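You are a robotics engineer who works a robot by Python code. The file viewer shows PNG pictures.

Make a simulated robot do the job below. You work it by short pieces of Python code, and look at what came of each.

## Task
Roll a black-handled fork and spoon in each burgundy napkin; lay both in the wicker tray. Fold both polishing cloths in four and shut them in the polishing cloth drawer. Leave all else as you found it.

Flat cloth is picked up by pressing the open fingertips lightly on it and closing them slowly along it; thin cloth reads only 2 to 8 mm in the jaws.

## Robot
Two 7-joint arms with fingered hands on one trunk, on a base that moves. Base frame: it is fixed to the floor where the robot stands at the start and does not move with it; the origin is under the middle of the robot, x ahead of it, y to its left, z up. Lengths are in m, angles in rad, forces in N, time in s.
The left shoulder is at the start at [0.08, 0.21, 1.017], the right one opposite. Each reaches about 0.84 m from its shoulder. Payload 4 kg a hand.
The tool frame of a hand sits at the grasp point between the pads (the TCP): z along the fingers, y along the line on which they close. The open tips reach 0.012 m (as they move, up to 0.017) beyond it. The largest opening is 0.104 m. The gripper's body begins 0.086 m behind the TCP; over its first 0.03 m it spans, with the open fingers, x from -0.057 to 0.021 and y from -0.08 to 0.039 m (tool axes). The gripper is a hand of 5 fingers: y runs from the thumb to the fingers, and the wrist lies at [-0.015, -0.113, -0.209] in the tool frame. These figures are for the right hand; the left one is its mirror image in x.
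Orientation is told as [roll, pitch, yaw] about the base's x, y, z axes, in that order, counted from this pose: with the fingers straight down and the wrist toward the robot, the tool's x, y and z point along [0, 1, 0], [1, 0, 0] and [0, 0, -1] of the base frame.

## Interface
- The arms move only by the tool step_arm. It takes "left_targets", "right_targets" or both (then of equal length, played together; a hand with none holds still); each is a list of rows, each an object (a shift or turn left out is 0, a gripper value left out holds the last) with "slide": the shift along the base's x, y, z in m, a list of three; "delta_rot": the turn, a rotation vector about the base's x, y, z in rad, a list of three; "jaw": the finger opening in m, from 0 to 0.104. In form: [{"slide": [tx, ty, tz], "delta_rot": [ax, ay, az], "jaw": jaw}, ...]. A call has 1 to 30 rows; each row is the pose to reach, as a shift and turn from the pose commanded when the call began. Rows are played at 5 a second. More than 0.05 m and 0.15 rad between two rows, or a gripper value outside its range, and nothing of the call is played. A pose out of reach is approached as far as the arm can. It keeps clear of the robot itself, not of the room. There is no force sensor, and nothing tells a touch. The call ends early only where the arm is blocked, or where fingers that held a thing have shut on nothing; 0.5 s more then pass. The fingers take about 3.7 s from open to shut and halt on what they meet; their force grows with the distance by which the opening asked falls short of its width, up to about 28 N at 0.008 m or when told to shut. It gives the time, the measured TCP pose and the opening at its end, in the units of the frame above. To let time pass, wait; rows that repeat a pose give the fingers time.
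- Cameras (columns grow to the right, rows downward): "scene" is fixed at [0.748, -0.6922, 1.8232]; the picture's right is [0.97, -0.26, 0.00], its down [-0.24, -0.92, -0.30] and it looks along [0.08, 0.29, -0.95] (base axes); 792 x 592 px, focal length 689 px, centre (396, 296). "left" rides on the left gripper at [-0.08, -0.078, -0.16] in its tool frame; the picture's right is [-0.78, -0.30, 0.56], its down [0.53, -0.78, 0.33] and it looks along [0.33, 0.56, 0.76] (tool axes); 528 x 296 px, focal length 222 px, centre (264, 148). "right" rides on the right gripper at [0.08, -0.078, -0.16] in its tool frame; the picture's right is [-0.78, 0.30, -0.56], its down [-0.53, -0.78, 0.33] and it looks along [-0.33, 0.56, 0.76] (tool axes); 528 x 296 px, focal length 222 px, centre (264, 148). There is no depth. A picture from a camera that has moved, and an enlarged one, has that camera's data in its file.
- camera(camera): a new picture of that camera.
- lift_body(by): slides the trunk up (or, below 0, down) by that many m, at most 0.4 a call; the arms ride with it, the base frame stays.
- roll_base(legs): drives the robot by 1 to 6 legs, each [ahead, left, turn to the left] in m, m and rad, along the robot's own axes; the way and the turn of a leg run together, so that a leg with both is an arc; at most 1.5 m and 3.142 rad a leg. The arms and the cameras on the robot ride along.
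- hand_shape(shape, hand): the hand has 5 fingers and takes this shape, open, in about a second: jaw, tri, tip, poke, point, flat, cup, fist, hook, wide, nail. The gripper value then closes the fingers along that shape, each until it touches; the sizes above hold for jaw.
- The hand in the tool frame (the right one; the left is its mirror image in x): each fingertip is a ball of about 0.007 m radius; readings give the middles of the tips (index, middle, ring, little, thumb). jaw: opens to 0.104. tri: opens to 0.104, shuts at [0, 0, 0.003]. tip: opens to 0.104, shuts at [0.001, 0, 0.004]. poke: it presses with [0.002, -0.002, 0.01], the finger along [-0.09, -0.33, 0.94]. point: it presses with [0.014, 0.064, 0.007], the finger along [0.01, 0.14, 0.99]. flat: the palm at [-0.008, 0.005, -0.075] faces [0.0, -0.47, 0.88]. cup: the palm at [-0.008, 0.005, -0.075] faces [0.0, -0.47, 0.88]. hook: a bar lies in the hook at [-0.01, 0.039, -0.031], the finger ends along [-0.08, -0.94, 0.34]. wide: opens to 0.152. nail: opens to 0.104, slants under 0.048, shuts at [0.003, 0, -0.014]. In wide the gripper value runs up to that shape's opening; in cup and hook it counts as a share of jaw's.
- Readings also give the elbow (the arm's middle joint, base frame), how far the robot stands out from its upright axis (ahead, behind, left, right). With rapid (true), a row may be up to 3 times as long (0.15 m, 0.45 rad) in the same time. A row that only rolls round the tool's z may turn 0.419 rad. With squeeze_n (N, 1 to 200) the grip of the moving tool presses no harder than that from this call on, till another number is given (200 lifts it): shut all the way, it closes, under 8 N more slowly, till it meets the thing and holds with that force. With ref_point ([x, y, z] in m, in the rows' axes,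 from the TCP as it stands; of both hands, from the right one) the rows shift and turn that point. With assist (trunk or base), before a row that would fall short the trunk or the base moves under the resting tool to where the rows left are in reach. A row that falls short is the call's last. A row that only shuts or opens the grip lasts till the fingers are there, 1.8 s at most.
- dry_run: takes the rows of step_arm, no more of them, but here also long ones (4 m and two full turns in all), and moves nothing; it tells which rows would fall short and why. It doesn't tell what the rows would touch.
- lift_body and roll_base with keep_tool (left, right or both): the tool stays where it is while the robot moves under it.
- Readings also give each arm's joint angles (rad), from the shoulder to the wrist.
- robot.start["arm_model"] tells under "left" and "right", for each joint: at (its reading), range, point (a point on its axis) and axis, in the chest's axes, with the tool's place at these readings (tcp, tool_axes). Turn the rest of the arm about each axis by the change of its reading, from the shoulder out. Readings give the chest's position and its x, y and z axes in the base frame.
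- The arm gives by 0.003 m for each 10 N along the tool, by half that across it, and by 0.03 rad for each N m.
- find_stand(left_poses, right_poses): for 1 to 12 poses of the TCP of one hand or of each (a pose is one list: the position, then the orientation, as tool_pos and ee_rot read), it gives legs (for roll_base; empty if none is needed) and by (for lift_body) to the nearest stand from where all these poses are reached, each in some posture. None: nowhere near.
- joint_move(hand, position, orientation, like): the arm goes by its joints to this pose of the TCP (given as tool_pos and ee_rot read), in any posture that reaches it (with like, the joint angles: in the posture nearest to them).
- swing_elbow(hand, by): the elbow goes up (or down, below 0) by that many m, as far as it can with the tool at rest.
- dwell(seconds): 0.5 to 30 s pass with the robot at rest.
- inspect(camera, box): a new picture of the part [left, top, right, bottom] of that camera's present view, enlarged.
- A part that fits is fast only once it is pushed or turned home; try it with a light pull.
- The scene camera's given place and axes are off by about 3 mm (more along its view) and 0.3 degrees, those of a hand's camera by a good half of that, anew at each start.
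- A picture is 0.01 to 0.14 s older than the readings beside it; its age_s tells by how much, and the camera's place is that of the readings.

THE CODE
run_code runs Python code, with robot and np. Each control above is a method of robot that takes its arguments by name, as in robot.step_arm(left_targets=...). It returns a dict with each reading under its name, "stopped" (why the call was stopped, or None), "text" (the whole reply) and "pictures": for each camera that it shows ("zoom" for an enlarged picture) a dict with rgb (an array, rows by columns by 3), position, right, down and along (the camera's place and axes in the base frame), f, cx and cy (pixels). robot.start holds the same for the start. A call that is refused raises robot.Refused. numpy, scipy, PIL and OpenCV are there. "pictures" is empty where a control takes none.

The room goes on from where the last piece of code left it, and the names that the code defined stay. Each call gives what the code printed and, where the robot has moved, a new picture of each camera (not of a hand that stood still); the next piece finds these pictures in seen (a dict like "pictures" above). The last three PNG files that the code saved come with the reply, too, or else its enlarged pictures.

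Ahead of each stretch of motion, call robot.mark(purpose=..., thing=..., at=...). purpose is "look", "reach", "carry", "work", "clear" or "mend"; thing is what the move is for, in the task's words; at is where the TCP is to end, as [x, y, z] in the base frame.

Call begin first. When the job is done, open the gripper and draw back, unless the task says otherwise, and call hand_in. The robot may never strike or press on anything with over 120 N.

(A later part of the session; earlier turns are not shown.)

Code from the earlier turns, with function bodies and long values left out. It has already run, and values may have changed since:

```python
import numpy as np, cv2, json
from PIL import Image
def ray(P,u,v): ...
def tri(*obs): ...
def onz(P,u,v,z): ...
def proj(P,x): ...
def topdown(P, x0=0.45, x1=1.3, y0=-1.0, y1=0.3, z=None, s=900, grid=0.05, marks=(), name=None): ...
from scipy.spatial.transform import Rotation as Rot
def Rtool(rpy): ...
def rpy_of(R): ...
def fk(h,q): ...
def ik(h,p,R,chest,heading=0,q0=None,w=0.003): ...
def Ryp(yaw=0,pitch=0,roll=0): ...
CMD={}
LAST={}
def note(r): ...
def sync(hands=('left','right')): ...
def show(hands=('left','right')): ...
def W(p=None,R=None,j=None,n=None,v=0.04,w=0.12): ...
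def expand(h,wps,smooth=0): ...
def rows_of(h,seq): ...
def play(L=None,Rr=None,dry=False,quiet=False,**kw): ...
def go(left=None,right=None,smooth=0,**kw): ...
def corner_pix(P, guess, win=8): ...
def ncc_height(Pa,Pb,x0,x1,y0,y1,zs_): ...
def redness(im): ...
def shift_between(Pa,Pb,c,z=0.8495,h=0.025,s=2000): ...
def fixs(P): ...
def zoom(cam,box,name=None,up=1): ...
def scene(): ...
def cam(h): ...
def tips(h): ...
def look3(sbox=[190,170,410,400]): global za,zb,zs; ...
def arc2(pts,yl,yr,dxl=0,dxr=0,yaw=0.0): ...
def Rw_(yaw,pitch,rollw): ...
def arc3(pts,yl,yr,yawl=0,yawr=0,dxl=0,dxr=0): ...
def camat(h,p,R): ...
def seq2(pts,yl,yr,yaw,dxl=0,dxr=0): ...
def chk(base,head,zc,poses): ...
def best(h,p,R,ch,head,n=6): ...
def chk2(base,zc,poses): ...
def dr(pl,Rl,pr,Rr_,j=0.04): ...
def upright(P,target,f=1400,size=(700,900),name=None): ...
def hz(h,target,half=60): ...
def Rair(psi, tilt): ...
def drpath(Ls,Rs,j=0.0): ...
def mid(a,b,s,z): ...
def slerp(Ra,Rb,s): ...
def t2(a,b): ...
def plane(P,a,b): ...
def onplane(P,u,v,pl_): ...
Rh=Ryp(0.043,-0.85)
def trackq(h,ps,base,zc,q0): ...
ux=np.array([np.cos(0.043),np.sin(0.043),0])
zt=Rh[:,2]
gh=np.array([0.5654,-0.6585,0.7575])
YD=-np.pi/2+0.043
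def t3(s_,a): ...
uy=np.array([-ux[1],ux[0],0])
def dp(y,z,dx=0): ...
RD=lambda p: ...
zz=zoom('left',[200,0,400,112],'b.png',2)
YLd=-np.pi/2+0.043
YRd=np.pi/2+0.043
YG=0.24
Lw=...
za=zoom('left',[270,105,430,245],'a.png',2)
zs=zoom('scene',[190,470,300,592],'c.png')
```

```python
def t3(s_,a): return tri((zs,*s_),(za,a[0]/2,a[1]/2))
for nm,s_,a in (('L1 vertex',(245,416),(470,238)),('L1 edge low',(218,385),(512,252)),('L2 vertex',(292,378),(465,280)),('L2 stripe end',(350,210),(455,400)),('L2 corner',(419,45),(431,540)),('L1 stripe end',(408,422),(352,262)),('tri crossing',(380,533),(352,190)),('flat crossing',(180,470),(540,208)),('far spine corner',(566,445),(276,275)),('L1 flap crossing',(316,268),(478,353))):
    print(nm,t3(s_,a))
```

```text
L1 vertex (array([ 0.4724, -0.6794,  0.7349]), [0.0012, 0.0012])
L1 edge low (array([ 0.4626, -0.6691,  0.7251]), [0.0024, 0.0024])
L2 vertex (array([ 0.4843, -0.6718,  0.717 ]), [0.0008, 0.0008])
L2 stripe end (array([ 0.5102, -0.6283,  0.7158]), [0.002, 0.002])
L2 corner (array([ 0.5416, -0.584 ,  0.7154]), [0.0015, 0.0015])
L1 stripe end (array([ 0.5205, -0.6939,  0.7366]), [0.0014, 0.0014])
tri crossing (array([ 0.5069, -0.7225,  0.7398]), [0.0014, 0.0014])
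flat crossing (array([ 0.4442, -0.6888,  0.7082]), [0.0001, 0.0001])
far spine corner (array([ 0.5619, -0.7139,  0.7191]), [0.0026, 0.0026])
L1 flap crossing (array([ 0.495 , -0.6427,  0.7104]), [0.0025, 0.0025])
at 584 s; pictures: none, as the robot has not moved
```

```python
robot.mark(purpose='work',thing='polishing cloth drawer: pull it open',at=list(map(float,gh-0.28*ux)))
print(drpath(None,[(gh-0.285*ux,Rh)],0.0).split('\n')[0])
p_before=np.array(LAST['right_tool_pos'])
r=go(None,[W(gh-0.267*ux,Rh,0.0,n=3)],squeeze_n=28)
e1=(np.array(r['right_tool_pos'])-CMD['right']['p'])@ux
if not r['stopped'] and e1<0.006:
    r=go(None,[W(gh-0.28*ux,Rh,0.0,n=3)],squeeze_n=28)
print('moved',(np.array(LAST['right_tool_pos'])-p_before).round(4))
S=scene();print(onz(S,85,441.5,0.8165))
za=zoom('left',[270,105,430,245],'a.png',2)
topdown(za,0.34,0.60,-0.80,-0.54,0.710,3400,name='td.png')
```

```text
every row is in reach
t 585.2 stopped None
right [ 0.3023 -0.6692  0.7559] [-0.016 -0.847  0.066] gap 0.0005 err mm [ 3.7  0.8 -1.6] elbow [0.048, -0.422, 0.932]
t 586.3 stopped None
right [ 0.2888 -0.6697  0.7559] [-0.014 -0.847  0.065] gap 0.0004 err mm [ 3.1  0.8 -1.6] elbow [0.049, -0.421, 0.933]
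moved [-0.0245 -0.001   0.    ]
[ 0.34256461 -0.48051838  0.8165    ]
at 586 s; pictures: scene, right, a.png, td.png
```

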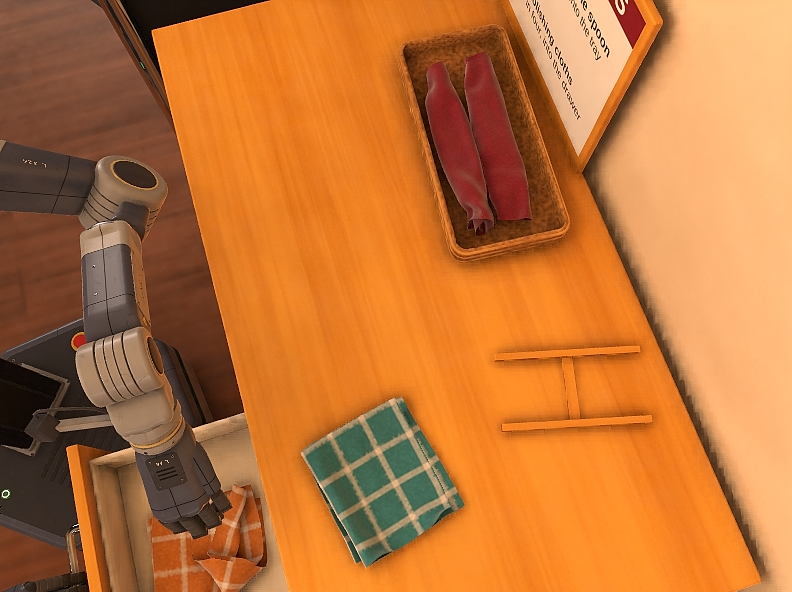

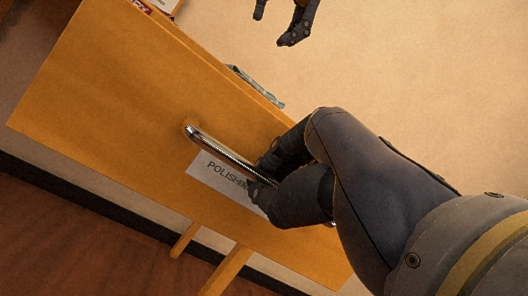

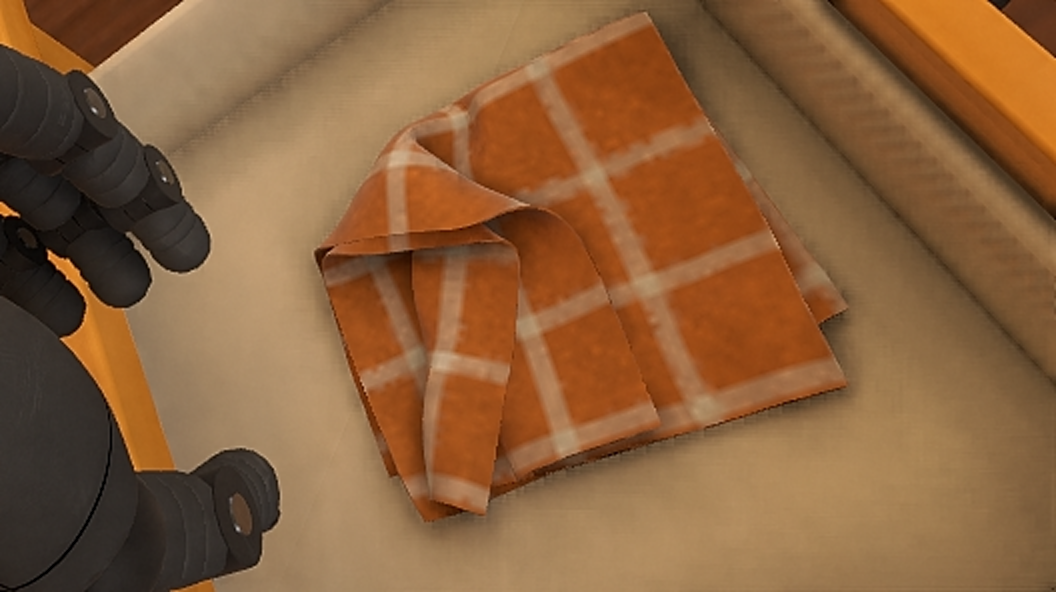

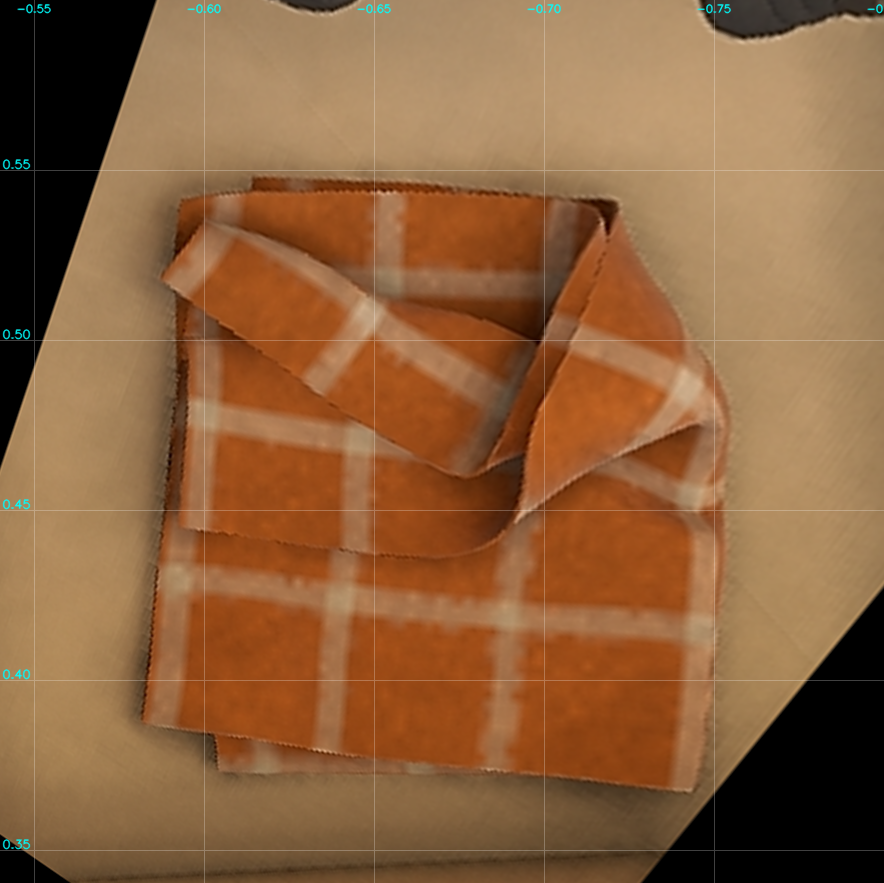

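```python
def RP(phi,p=0.0): return Rot.from_rotvec(-phi*uy).as_matrix()@Ryp(YD,p)
Lw=[W((0.41,-0.655,0.84),RP(0),0.02,n=4),W((0.389,-0.667,0.76),RP(0),0.008,n=3),W((0.389,-0.669,0.7235),RP(0),0.004,n=3),W((0.45,-0.676,0.7235),RP(0.03),0.004,n=5),W((0.505,-0.68,0.724),RP(0.18),0.004,n=5),W((0.535,-0.678,0.7245),RP(0.3),0.004,n=3)]
txt=drpath([(w['p'],w['R']) for w in Lw],None,0.004);print(txt)
if txt.startswith('every row'):
    robot.mark(purpose='mend',thing='orange polishing cloth: smooth the turned-back layers',at=[0.535,-0.678,0.7245])
    r=go(Lw,None,squeeze_n=12)
    PL=cam('left');Image.fromarray(PL['rgb']).resize((1056,592),Image.BICUBIC).save('a.png')
    topdown(PL,0.34,0.60,-0.80,-0.54,0.710,3400,name='td.png')
```

```text
every row is in reach
left fingertips at the last pose, as now bent (base frame): [[0.532, -0.705, 0.718], [0.548, -0.705, 0.723], [0.563, -0.705, 0.731], [0.573, -0.706, 0.747], [0.535, -0.65, 0.721]]
t 591.4 stopped None
left [ 0.534  -0.6793  0.7244] [ 0.298 -0.003 -1.531] gap 0.0034 err mm [-1.  -1.3 -0.1] elbow [0.455, -0.27, 0.98]
at 592 s; pictures: scene, left, a.png, td.png
```

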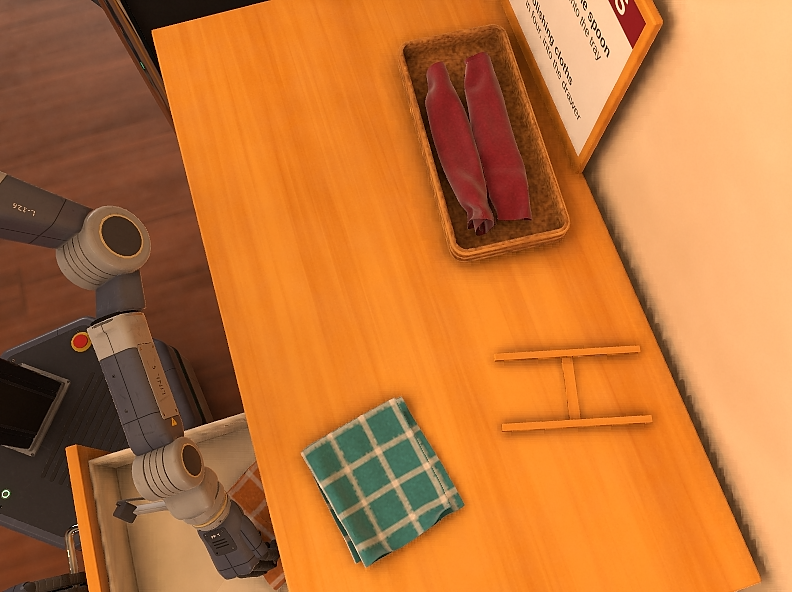

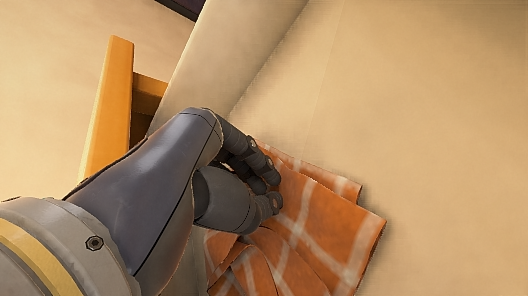

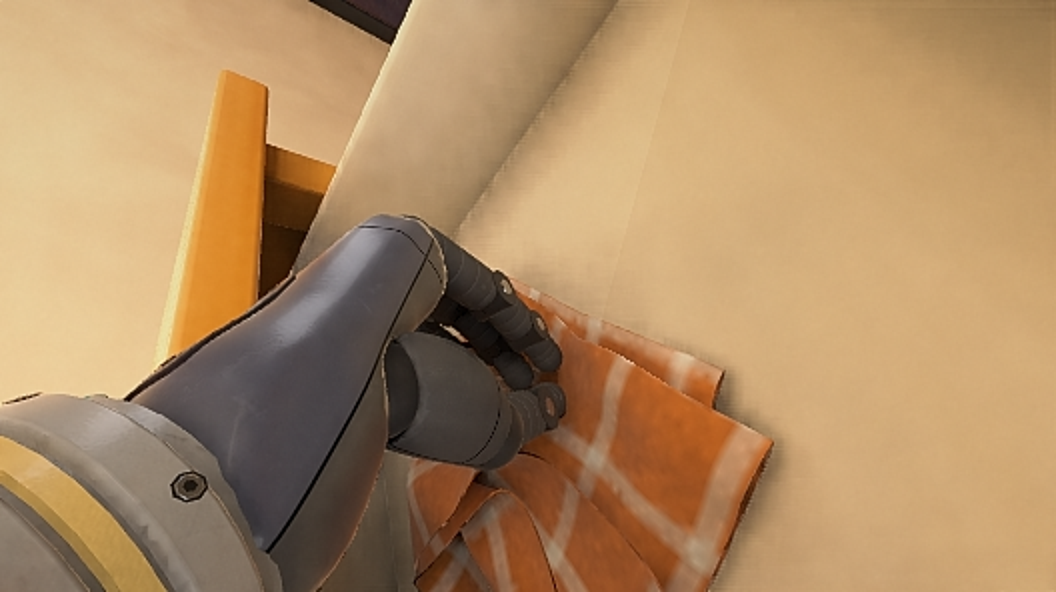

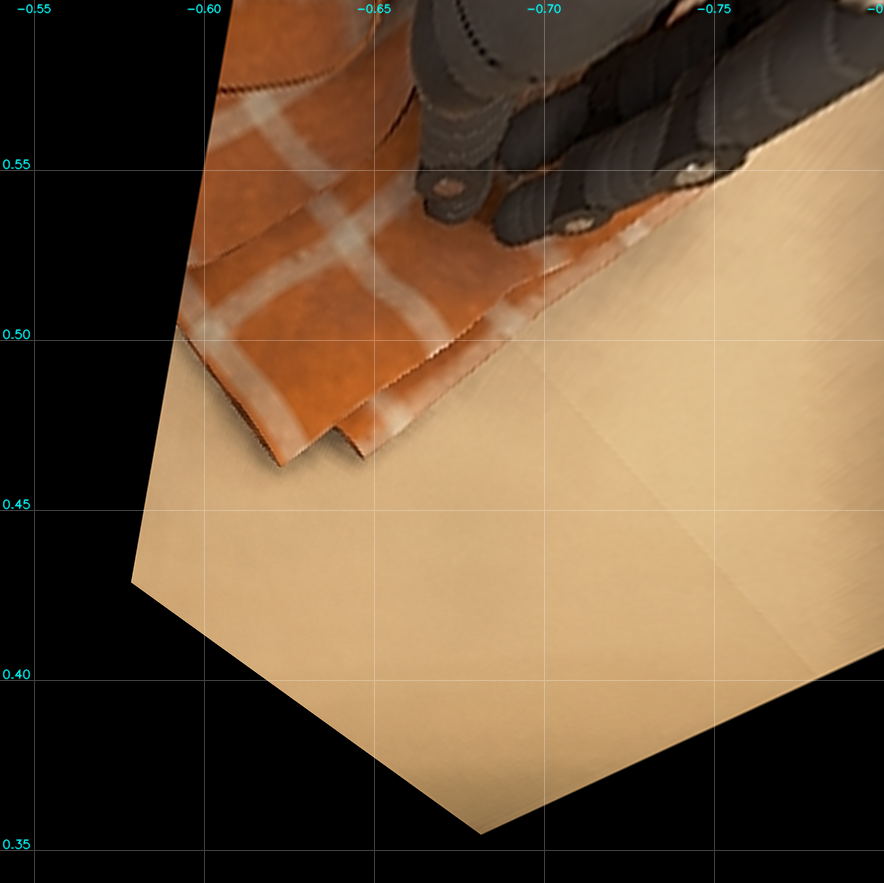

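```python
def RPy(phi,dyaw): return Rot.from_rotvec(-phi*uy).as_matrix()@Ryp(YD+dyaw,0)
Lw=[W((0.531,-0.678,0.7165),RPy(0.2,0),0.004,n=3),W((0.50,-0.675,0.7155),RPy(0.1,-0.08),0.004,n=3),W((0.45,-0.668,0.7152),RPy(0.03,-0.35),0.004,n=4),W((0.402,-0.662,0.7152),RPy(0.0,-0.62),0.004,n=4)]
txt=drpath([(w['p'],w['R']) for w in Lw],None,0.004);print(txt.split('\n')[0])
if txt.startswith('every row'):
    robot.mark(purpose='mend',thing='orange polishing cloth: draw it back from under the table top',at=[0.402,-0.662,0.7152])
    r=go(Lw,None,squeeze_n=12)
    print(tips('left'))
    PL=cam('left');Image.fromarray(PL['rgb']).resize((1056,592),Image.BICUBIC).save('a.png')
    zs=zoom('scene',[90,420,320,592],'c.png')
```

```text
every row is in reach
t 594.8 stopped None
left [ 0.4033 -0.6656  0.7218] [ 0.007 -0.009 -2.14 ] gap 0.0059 err mm [ 1.3 -3.6  6.6] elbow [0.457, -0.28, 0.985]
[[ 0.3927 -0.6711  0.7175]
 [ 0.4072 -0.679   0.7191]
 [ 0.4216 -0.6888  0.721 ]
 [ 0.433  -0.6977  0.7344]
 [ 0.409  -0.6576  0.7188]]
at 595 s; pictures: scene, left, a.png, c.png
```

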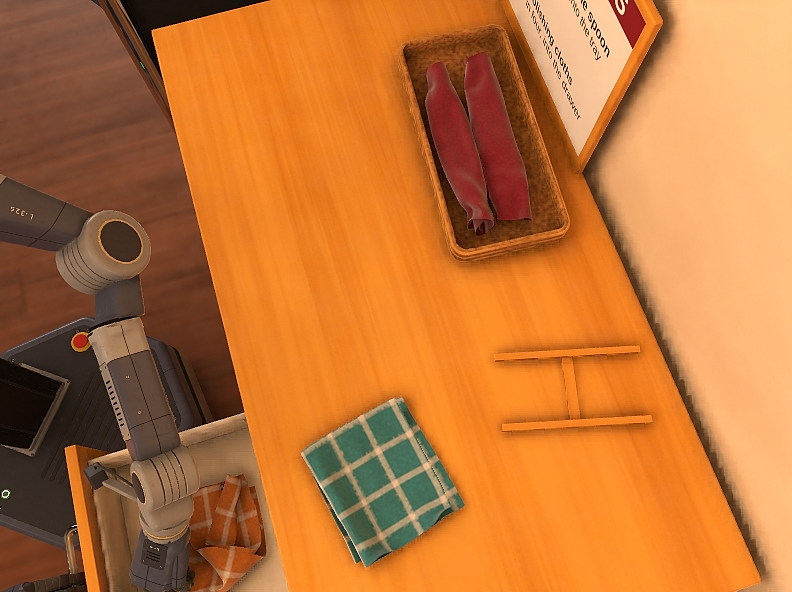

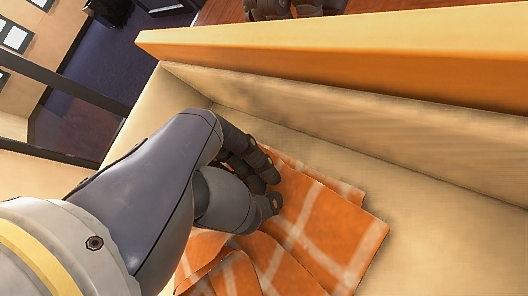

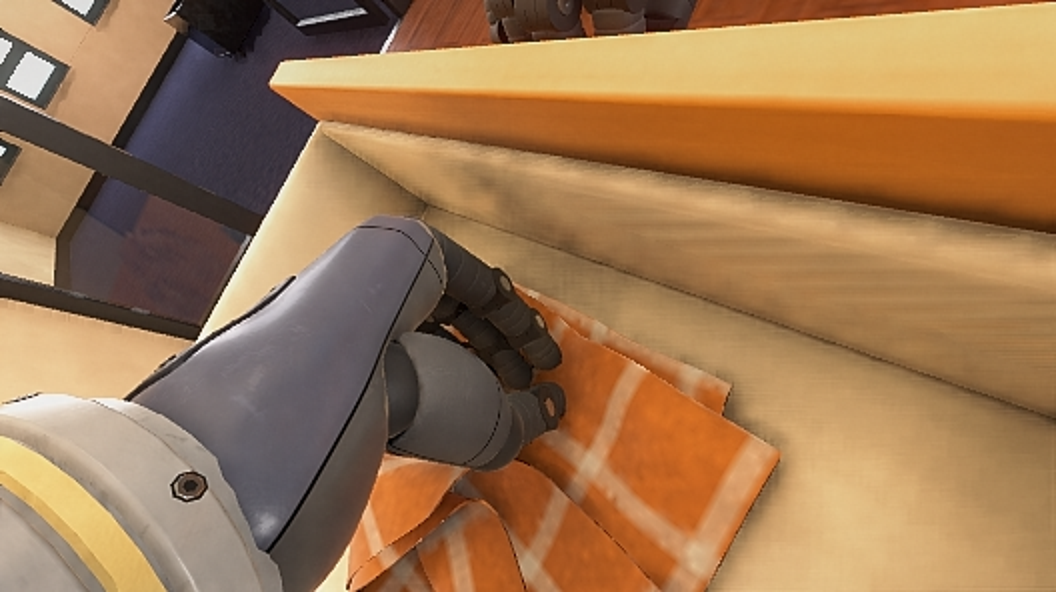

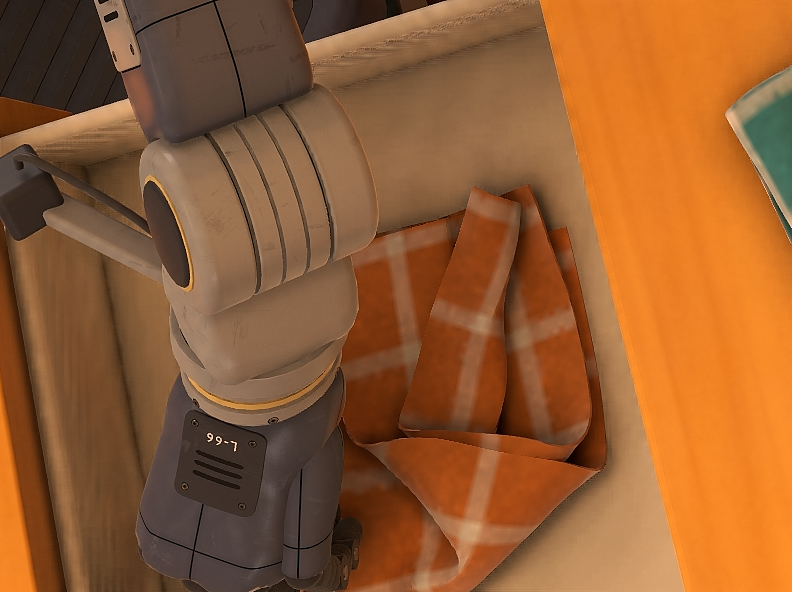

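```python
V=onz(zs,357,443,0.735);SE=onz(zs,488,455,0.7366);TP=onz(zs,600,470,0.719);CR=onz(zs,468,533,0.74);print(V.round(4),SE.round(4),TP.round(4),CR.round(4))
yq=-0.45;nq=np.array([np.cos(yq),np.sin(yq),0]);tq=np.array([-np.sin(yq),np.cos(yq),0])
pq=SE-0.024*tq;print(pq)
Rq=Ryp(yq,0.0)
Lw=[W((0.405,-0.664,0.75),RPy(0,-0.6),0.01,n=2),W((0.43,-0.67,0.80),RPy(0,-0.2),0.03,n=4),W((0.465,-0.685,0.825),Ryp(-1.1,0),0.05,n=5),W((pq[0],pq[1],0.80),Rq,0.055,n=6)]
txt=drpath([(w['p'],w['R']) for w in Lw]+[((pq[0],pq[1],0.725),Rq)],None,0.055);print(txt)
if txt.startswith('every row'):
    robot.mark(purpose='mend',thing='orange polishing cloth: far end of the spine',at=[float(pq[0]),float(pq[1]),0.728])
    r=go(Lw,None,squeeze_n=12)
    za=zoom('left',[200,100,448,296],'a.png',2)
```

```text
[ 0.4461 -0.6614  0.735 ] [ 0.5002 -0.6806  0.7366] [ 0.5423 -0.6989  0.719 ] [ 0.487 -0.709  0.74 ]
[ 0.48977673 -0.70216272  0.7366    ]
every row is in reach
left fingertips at the last pose, as now bent (base frame): [[0.496, -0.712, 0.72], [0.503, -0.696, 0.721], [0.511, -0.682, 0.723], [0.519, -0.668, 0.736], [0.481, -0.698, 0.721]]
t 599.3 stopped None
left [ 0.4902 -0.7019  0.7986] [ 0.003 -0.003 -0.45 ] gap 0.0538 err mm [ 0.4  0.3 -1.4] elbow [0.43, -0.34, 0.995]
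at 599 s; pictures: scene, left, a.png
```

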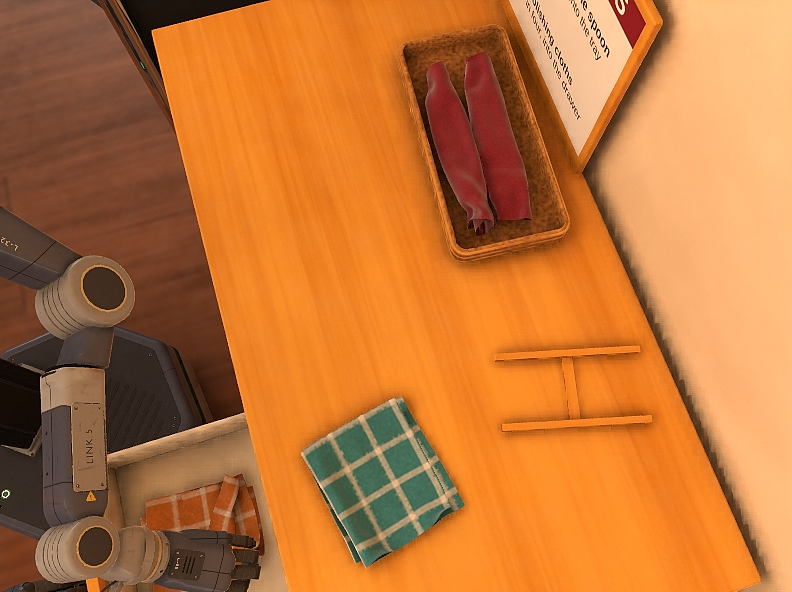

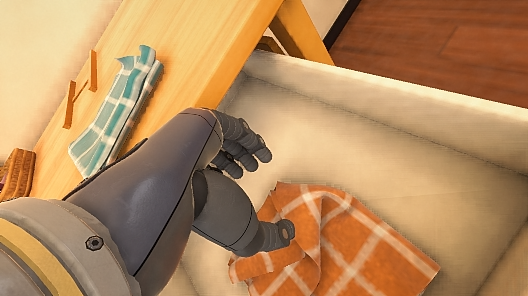

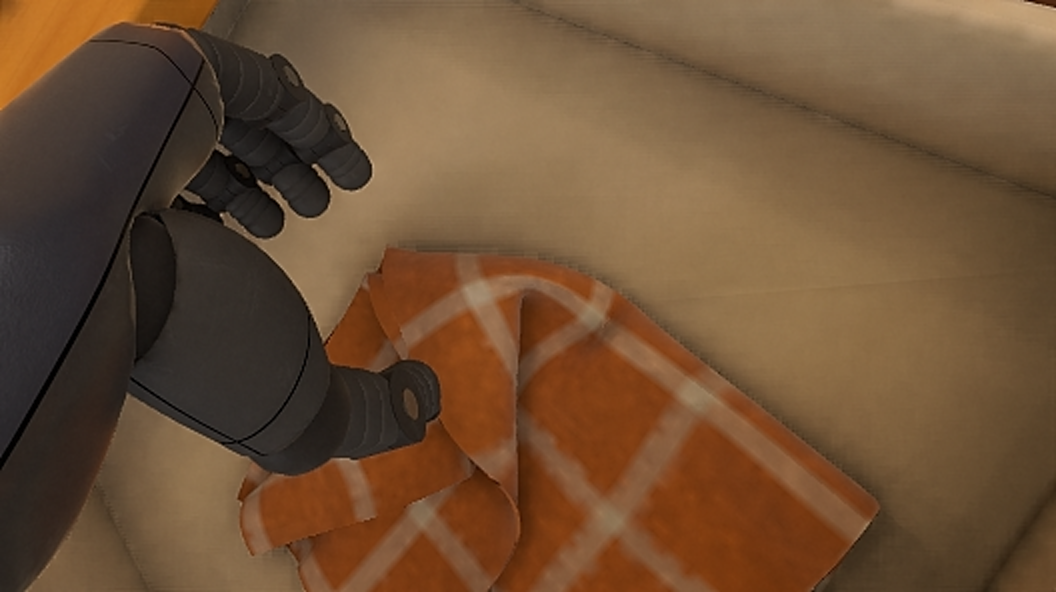

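```python
for nm,s_,a in (('stripe end',(488,455),(403,337)),('crossing',(468,533),(477,293)),('tip',(600,470),(388,248)),('vertex',(365,445),(478,470)),('L2 vertex',(400,428),(470,480))):
    print(nm,t3(s_,a))
print('near spine corner',onz(za,879/2,510/2,0.712).round(4))
im=cv2.resize(zs['rgb'],None,fx=1,fy=1).copy()
Rq=Ryp(yq,0.05);pq=np.array([0.486,-0.701,0.7265])
for t_ in ([-0.006,0.041,0.003],[0.011,0.041,0.004],[0.028,0.041,0],[0,-0.041,0.003],[0,0,0]):
    q=pq+Rq@np.array(t_);cv2.circle(im,tuple(int(v) for v in proj(zs,q)),16,(0,255,0),2)
Image.fromarray(im).save('c.png')
```

```text
stripe end (array([ 0.4997, -0.6798,  0.7354]), [0.0008, 0.0008])
crossing (array([ 0.486 , -0.7092,  0.7356]), [0.0001, 0.0001])
tip (array([ 0.541 , -0.6977,  0.7139]), [0.0013, 0.0013])
vertex (array([ 0.4501, -0.6641,  0.7355]), [0.0013, 0.0013])
L2 vertex (array([ 0.4583, -0.6568,  0.7154]), [0.0032, 0.0032])
near spine corner [ 0.3701 -0.7302  0.712 ]
at 599 s; pictures: c.png
```

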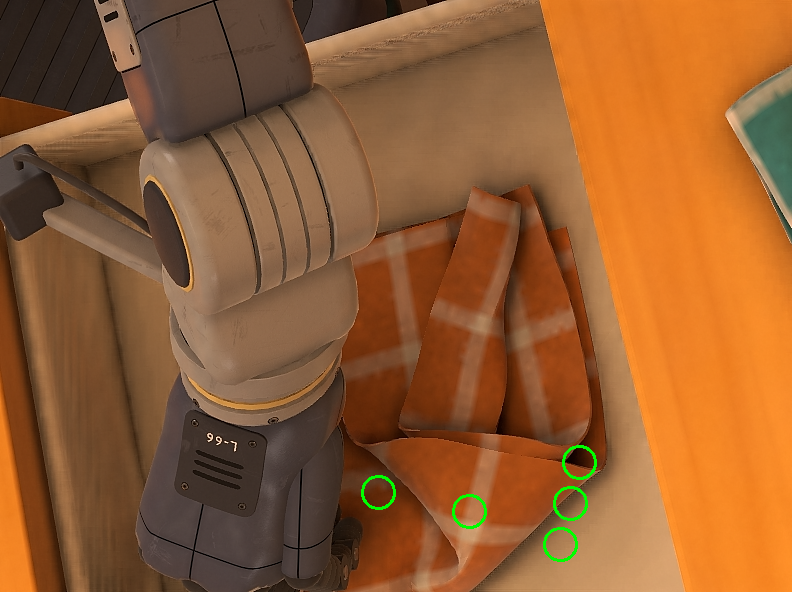

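```python
pq=np.array([0.4875,-0.7045,0.7265])
Lw=[W(pq+[0,0,0.035],Rq,0.068,n=3),W(pq,Rq,0.068,n=3),W(pq+[0,0,0.001],Ryp(yq,0.03),0.0,n=15),W(None,None,0.0,n=2)]
r=go(Lw,None,squeeze_n=12)
print(tips('left'))
za=zoom('left',[200,100,448,296],'a.png',2);zs=zoom('scene',[90,420,320,592],'c.png')
```

```text
t 604.1 stopped None
left [ 0.488  -0.7048  0.7259] [ 0.002  0.037 -0.45 ] gap 0.014 err mm [ 0.5 -0.3 -1.6] elbow [0.415, -0.348, 0.991]
[[ 0.4967 -0.7149  0.7223]
 [ 0.5041 -0.7018  0.7227]
 [ 0.509  -0.6838  0.7247]
 [ 0.5168 -0.6723  0.738 ]
 [ 0.4848 -0.7048  0.7261]]
at 604 s; pictures: scene, left, a.png, c.png
```

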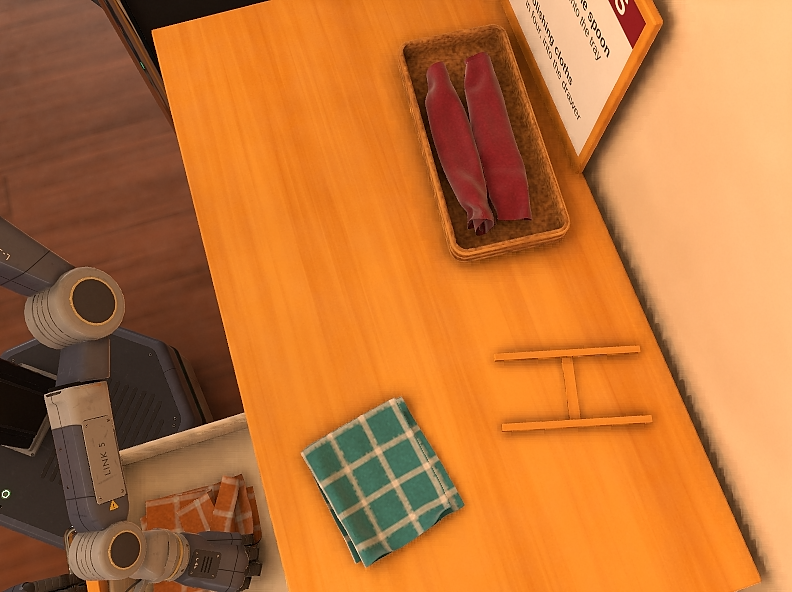

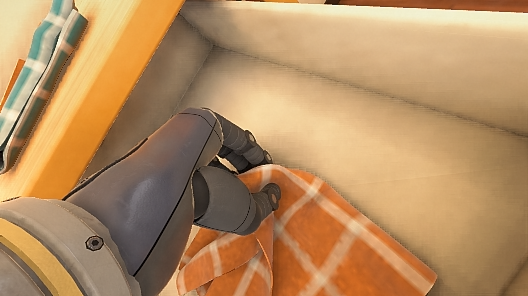

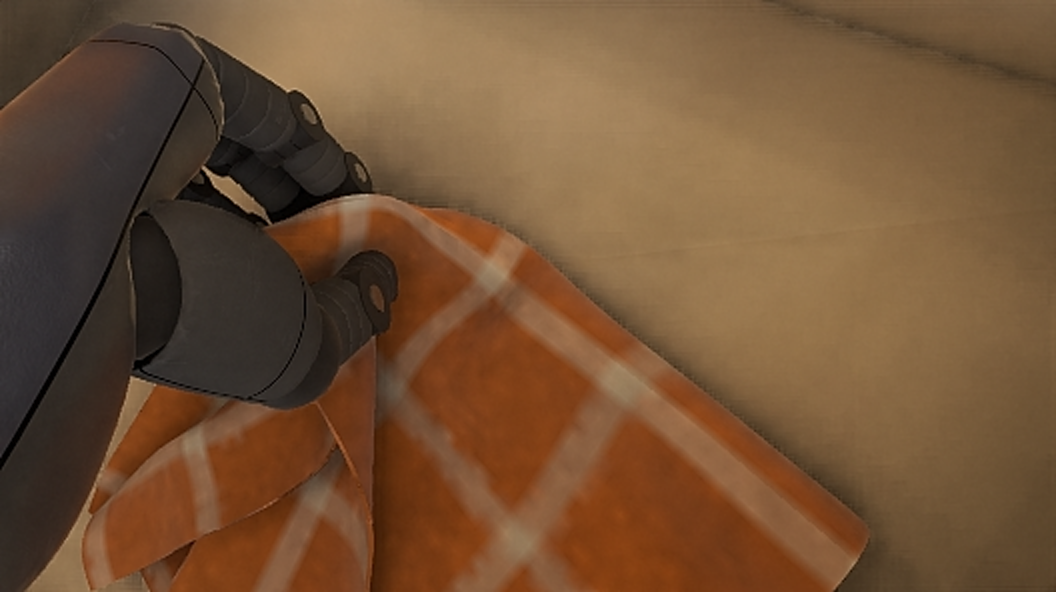

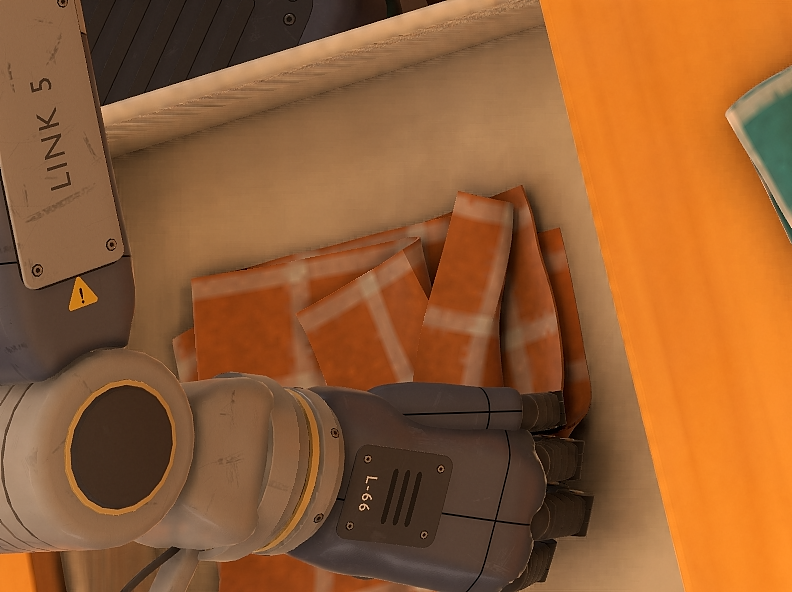

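```python
def RPy(phi,dyaw,p=0.0): return Rot.from_rotvec(-phi*uy).as_matrix()@Ryp(YD+dyaw,p)
dq=yq-YD
Lw=[W((0.49,-0.706,0.745),RPy(0.0,dq-0.1),0.0,n=2),W((0.495,-0.705,0.785),RPy(0.1,dq-0.5),0.0,n=4),W((0.485,-0.685,0.84),RPy(0.28,0.2),0.0,n=4),W((0.47,-0.66,0.90),RPy(0.42,0.0),0.0,n=4)]
txt=drpath([(w['p'],w['R']) for w in Lw],None,0.0);print(txt.split('\n')[0])
if txt.startswith('every row'):
    robot.mark(purpose='mend',thing='orange polishing cloth: lift it so the layers hang straight',at=[0.47,-0.66,0.90])
    r=go(Lw,None,squeeze_n=12)
    za=zoom('left',[200,100,528,296],'a.png',2);zs=zoom('scene',[90,420,320,592],'c.png')
```

```text
every row is in reach
t 607.4 stopped None
left [ 0.4702 -0.6601  0.8987] [ 0.419 -0.002 -1.525] gap 0.0124 err mm [ 0.2 -0.1 -1.3] elbow [0.497, -0.277, 1.021]
at 609 s; pictures: scene, left, a.png, c.png
```

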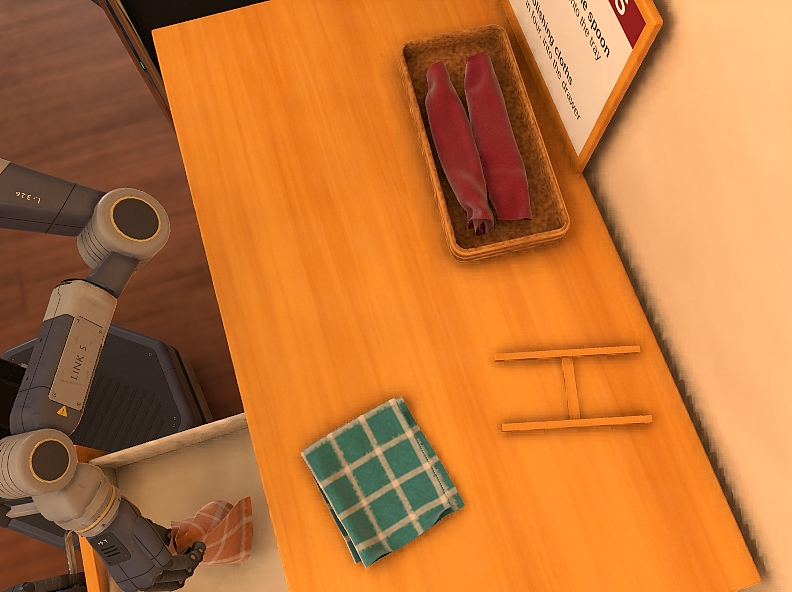

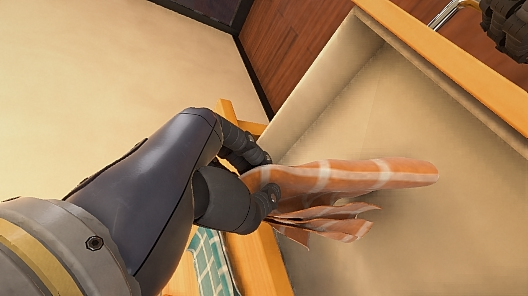

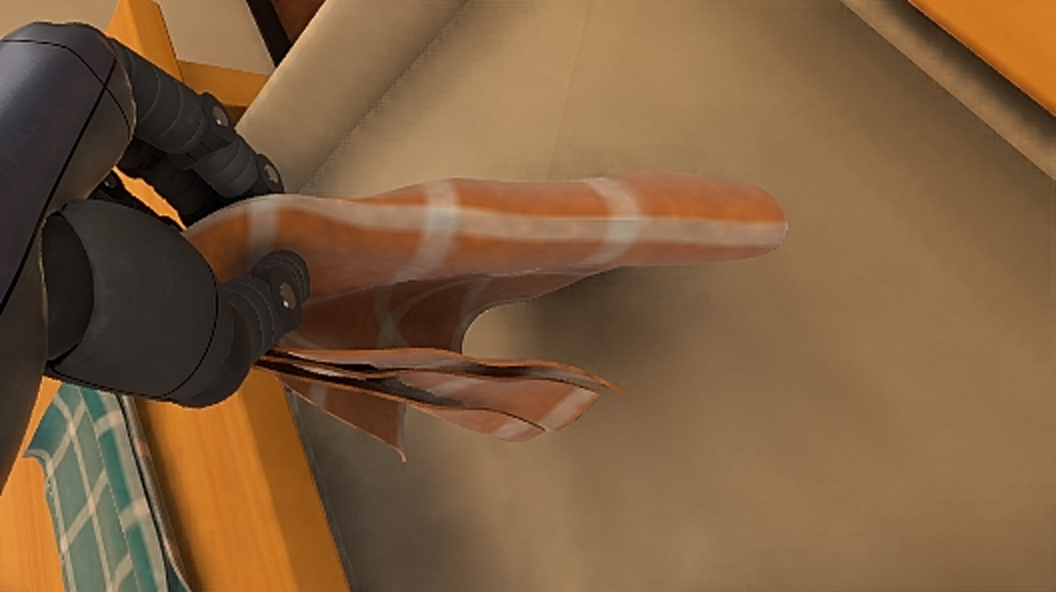

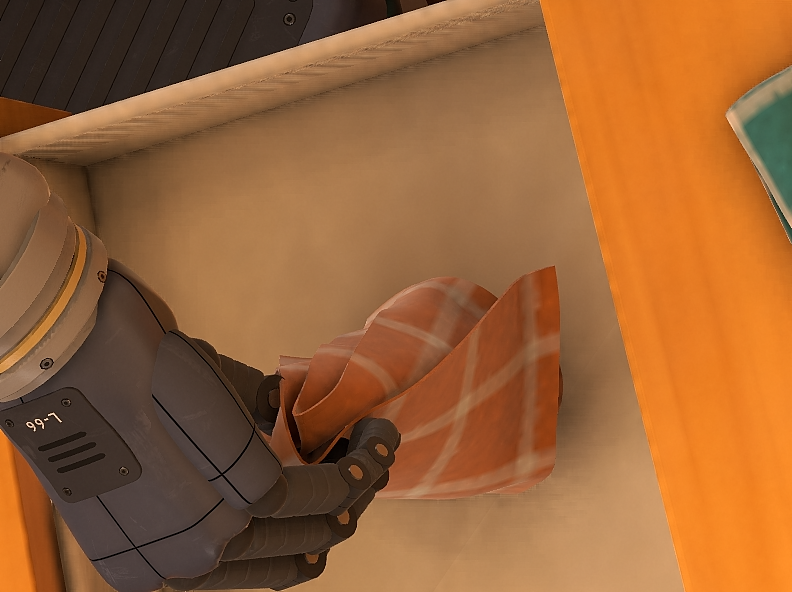

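```python
za=zoom('left',[200,100,528,296],'a.png',2);PR=cam('right');Image.fromarray(PR['rgb']).resize((1056,592),Image.BICUBIC).save('b.png')
tcp=np.array(LAST['left_tool_pos'])
def on_dist(P,u,v,c0,L):
    o,dd=ray(P,u,v);b=dd@(o-c0);q=b*b-((o-c0)@(o-c0)-L*L);return o+dd*(-b+np.sqrt(max(q,0)))
for nm,uv,L in (('N',(786,228),0.15),('s3',(625,222),0.1),('s2',(438,216),0.053)): print(nm,(on_dist(za,uv[0]/2,uv[1]/2,tcp+[0,0,0.012],L)-tcp).round(3))
def RF(phi,p=0.0,dy=0): return Rot.from_rotvec(-phi*uy).as_matrix()@Ryp(YRd+dy,p)
def RL_(phi,p=0.0,dy=0): return Rot.from_rotvec(-phi*uy).as_matrix()@Ryp(YLd+dy,p)
Ls=[((0.60,-0.6,1.12),RL_(0.3)),((0.51,-0.55,1.03),RL_(0)),((0.51,-0.54,0.87),RL_(0)),((0.515,-0.68,0.73),RL_(0)),((0.775,-0.562,0.865),Ryp(-np.pi/2+YG,0)),((0.70,-0.6,1.05),Ryp(YLd,0)),((0.515,-0.79,0.87),Ryp(YLd,0)),((0.51,-0.65,0.735),Ryp(YLd,0))]
Rs=[((0.54,-0.6,1.0),RF(1.0)),((0.385,-0.55,1.03),RF(0)),((0.385,-0.54,0.87),RF(0)),((0.39,-0.68,0.73),RF(0)),((0.672,-0.588,0.865),Ryp(np.pi/2+YG,0)),((0.60,-0.6,1.05),Ryp(YRd,0)),((0.41,-0.79,0.87),Ryp(YRd,0)),((0.405,-0.65,0.735),Ryp(YRd,0))]
res=[]
for bx in (0.08,0.12,0.16):
  for by in (-0.48,-0.55,-0.62):
    for hd in (-0.4,-0.2,0.0):
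      for zc in (1.21,):
        a=trackq('right',Rs,(bx,by,hd),zc,[0.6,0.5,-1.0,1.7,1.3,-1.1,-0.9]);b_=trackq('left',Ls,(bx,by,hd),zc,[0.5,0.9,-1.3,1.3,1.3,-1.1,-0.8])
        res.append((min(min(x[0] for x in a),min(x[0] for x in b_)),bx,by,hd,zc,np.round([x[0] for x in a],2),np.round([x[0] for x in b_],2)))
res.sort(key=lambda t:-t[0])
for x in res[:8]: print(np.round(x[:5],2),x[5],x[6])
```

```text
N [-0.083  0.033 -0.109]
s3 [-0.069  0.024 -0.056]
s2 [-0.043  0.008 -0.023]
[ 0.37  0.16 -0.48 -0.4   1.21] [0.38 0.44 0.56 0.53 0.37 0.6  0.71 0.5 ] [0.45 0.38 0.48 0.88 0.93 0.62 0.99 0.67]
[ 0.37  0.12 -0.48 -0.2   1.21] [0.37 0.42 0.54 0.51 0.42 0.59 0.53 0.48] [0.58 0.58 0.76 1.08 0.53 0.63 1.01 0.99]
[ 0.36  0.12 -0.55 -0.2   1.21] [0.38 0.38 0.62 0.5  0.36 0.63 0.63 0.5 ] [0.54 0.51 0.67 0.99 0.67 0.57 0.99 0.84]
[ 0.23  0.16 -0.48 -0.2   1.21] [0.23 0.28 0.42 0.3  0.71 0.51 0.44 0.31] [0.54 0.54 0.63 0.99 0.83 0.63 1.05 0.86]
[ 0.1   0.16 -0.55 -0.4   1.21] [0.4  0.4  0.64 0.52 0.3  0.63 0.72 0.51] [0.42 0.28 0.1  0.82 0.6  0.21 0.7  0.76]
[ 0.08  0.16 -0.62  0.    1.21] [0.21 0.36 0.5  0.08 0.87 0.56 0.39 0.26] [0.54 0.48 0.64 0.91 0.71 0.54 0.94 0.72]
[ 0.02  0.12 -0.55  0.    1.21] [0.23 0.02 0.25 0.29 0.27 0.03 0.02 0.07] [0.61 0.57 0.83 1.09 0.2  0.58 1.04 1.02]
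[ 0.02  0.12 -0.62 -0.2   1.21] [0.47 0.33 0.64 0.46 0.16 0.14 0.02 0.54] [0.49 0.41 0.53 0.92 0.73 0.5  0.91 0.7 ]
at 610 s; pictures: a.png, b.png
```

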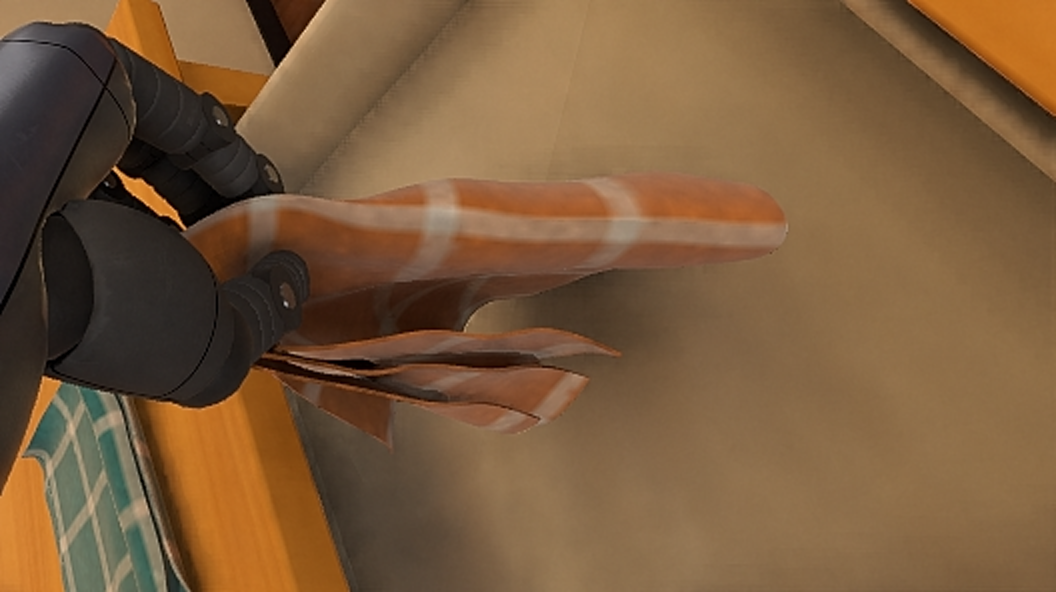

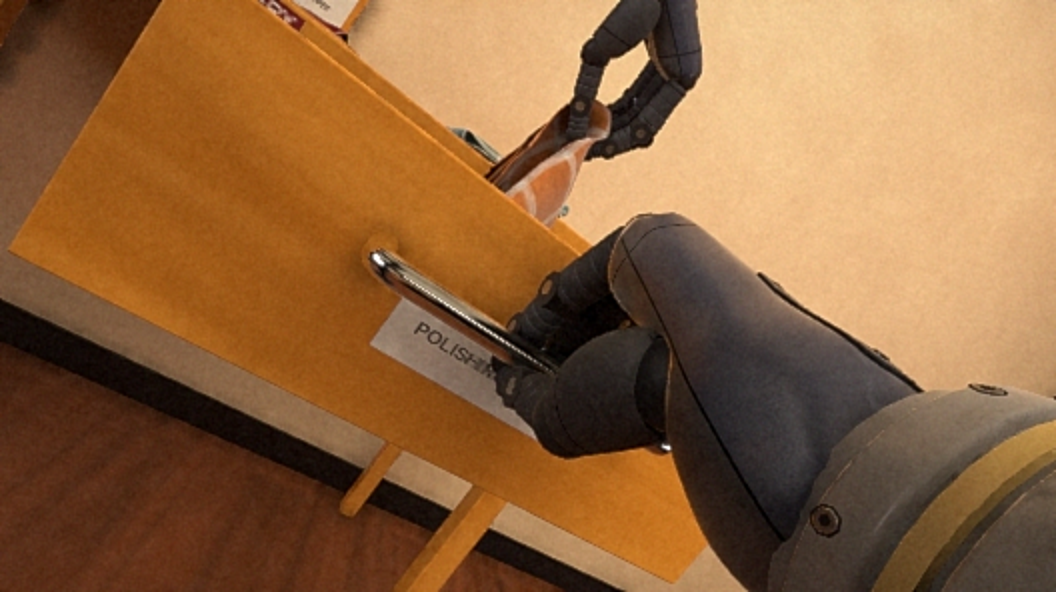

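```python
gcur=CMD['right']['p'].copy()+0.003*ux
gn=gcur+[0,0,0.004]
Rw=[W(gcur,Rh,0.024,n=4),W(gn-0.04*zt,Rh,0.028,n=3),W(gn+[-0.04,-0.015,0.11],slerp(Rh,RF(1.0,0,-0.34),0.25),0.04,n=4),W((0.30,-0.70,0.98),slerp(Rh,RF(1.0,0,-0.34),0.7),0.04,n=7)]
Lw=[W(None,None,0.0,n=4),W((0.48,-0.64,1.0),RPy(0.38,-0.1),0.0,n=6),W((0.51,-0.60,1.115),RPy(0.32,-0.34),0.0,n=8)]
Lw[0]=W(CMD['left']['p'],CMD['left']['R'],0.0,n=4)
go(Lw,Rw,dry=True)
```

```text
every row is in reach
left fingertips at the last pose, as now bent (base frame): [[0.502, -0.61, 1.108], [0.518, -0.615, 1.113], [0.533, -0.617, 1.12], [0.542, -0.623, 1.137], [0.509, -0.597, 1.114]]
right fingertips at the last pose, as now bent (base frame): [[0.301, -0.693, 0.976], [0.307, -0.706, 0.986], [0.316, -0.715, 0.998], [0.315, -0.718, 1.019], [0.299, -0.701, 0.977]]
at 610 s; pictures: scene
```

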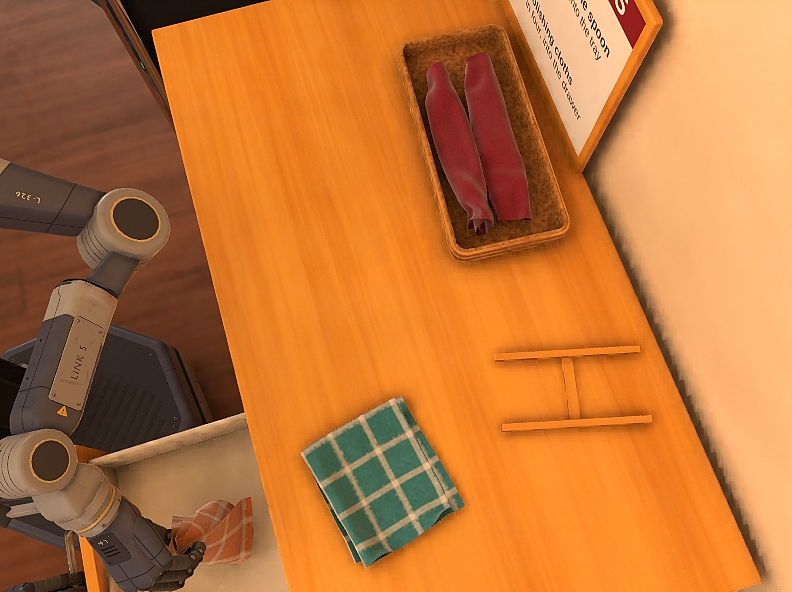

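```python
robot.mark(purpose='mend',thing='orange polishing cloth: bring the right hand to the near spine corner',at=[0.55,-0.60,1.01])
r=go(Lw,Rw,squeeze_n=12)
if not r['stopped']:
    r=note(robot.roll_base(legs=[[0.096,-0.143,0.34]]));sync();CMD['left']['j']=0.0;CMD['right']['j']=0.04
    print(r['robot x, y, heading'],r['stopped']);show();print(LAST['right_joint angles'],LAST['left_joint angles'])
```

```text
t 615.7 stopped None
left [ 0.5099 -0.6006  1.1143] [ 0.302  0.105 -1.854] gap 0.0124 err mm [-0.1 -0.6 -0.7] elbow [0.555, -0.278, 1.136]
right [ 0.2999 -0.7009  0.979 ] [-0.827 -0.552  1.143] gap 0.0401 err mm [-0.1 -0.9 -1. ] elbow [0.04, -0.541, 0.908]
[0.1217, -0.4883, -0.247] None
t 618.2 stopped None
left [ 0.6073 -0.6119  1.1143] [ 0.302  0.105 -1.513] gap 0.0122 err mm [0. 0. 0.] elbow [0.543, -0.293, 1.136]
right [ 0.4431 -0.7763  0.979 ] [-0.827 -0.552  1.484] gap 0.0401 err mm [0. 0. 0.] elbow [0.145, -0.712, 0.908]
[0.892, 0.059, -0.108, 1.939, 1.567, -1.906, -1.857] [0.241, 1.37, -0.874, 1.599, 1.126, -1.679, -0.265]
at 619 s; pictures: scene, right, left
```

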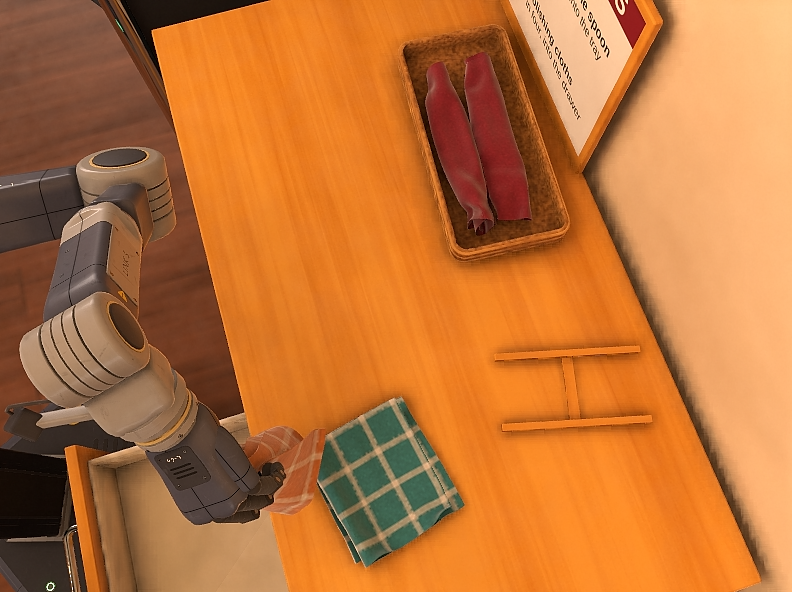

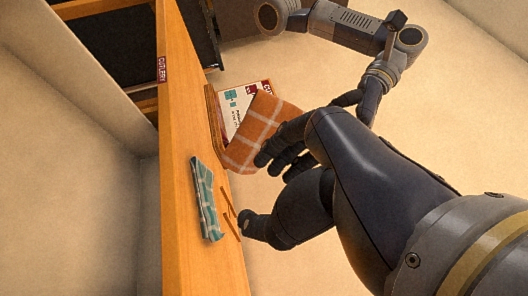

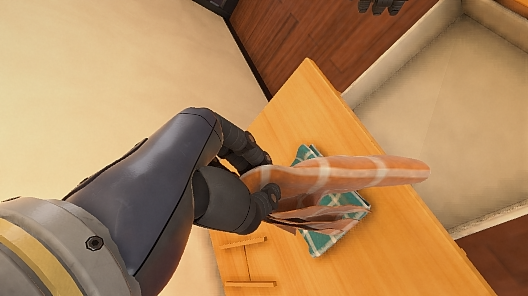

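```python
za=zoom('left',[230,120,450,260],'a.png',2);zb=zoom('right',[190,70,350,200],'b.png',2)
```

```text
at 622 s; pictures: a.png, b.png
```

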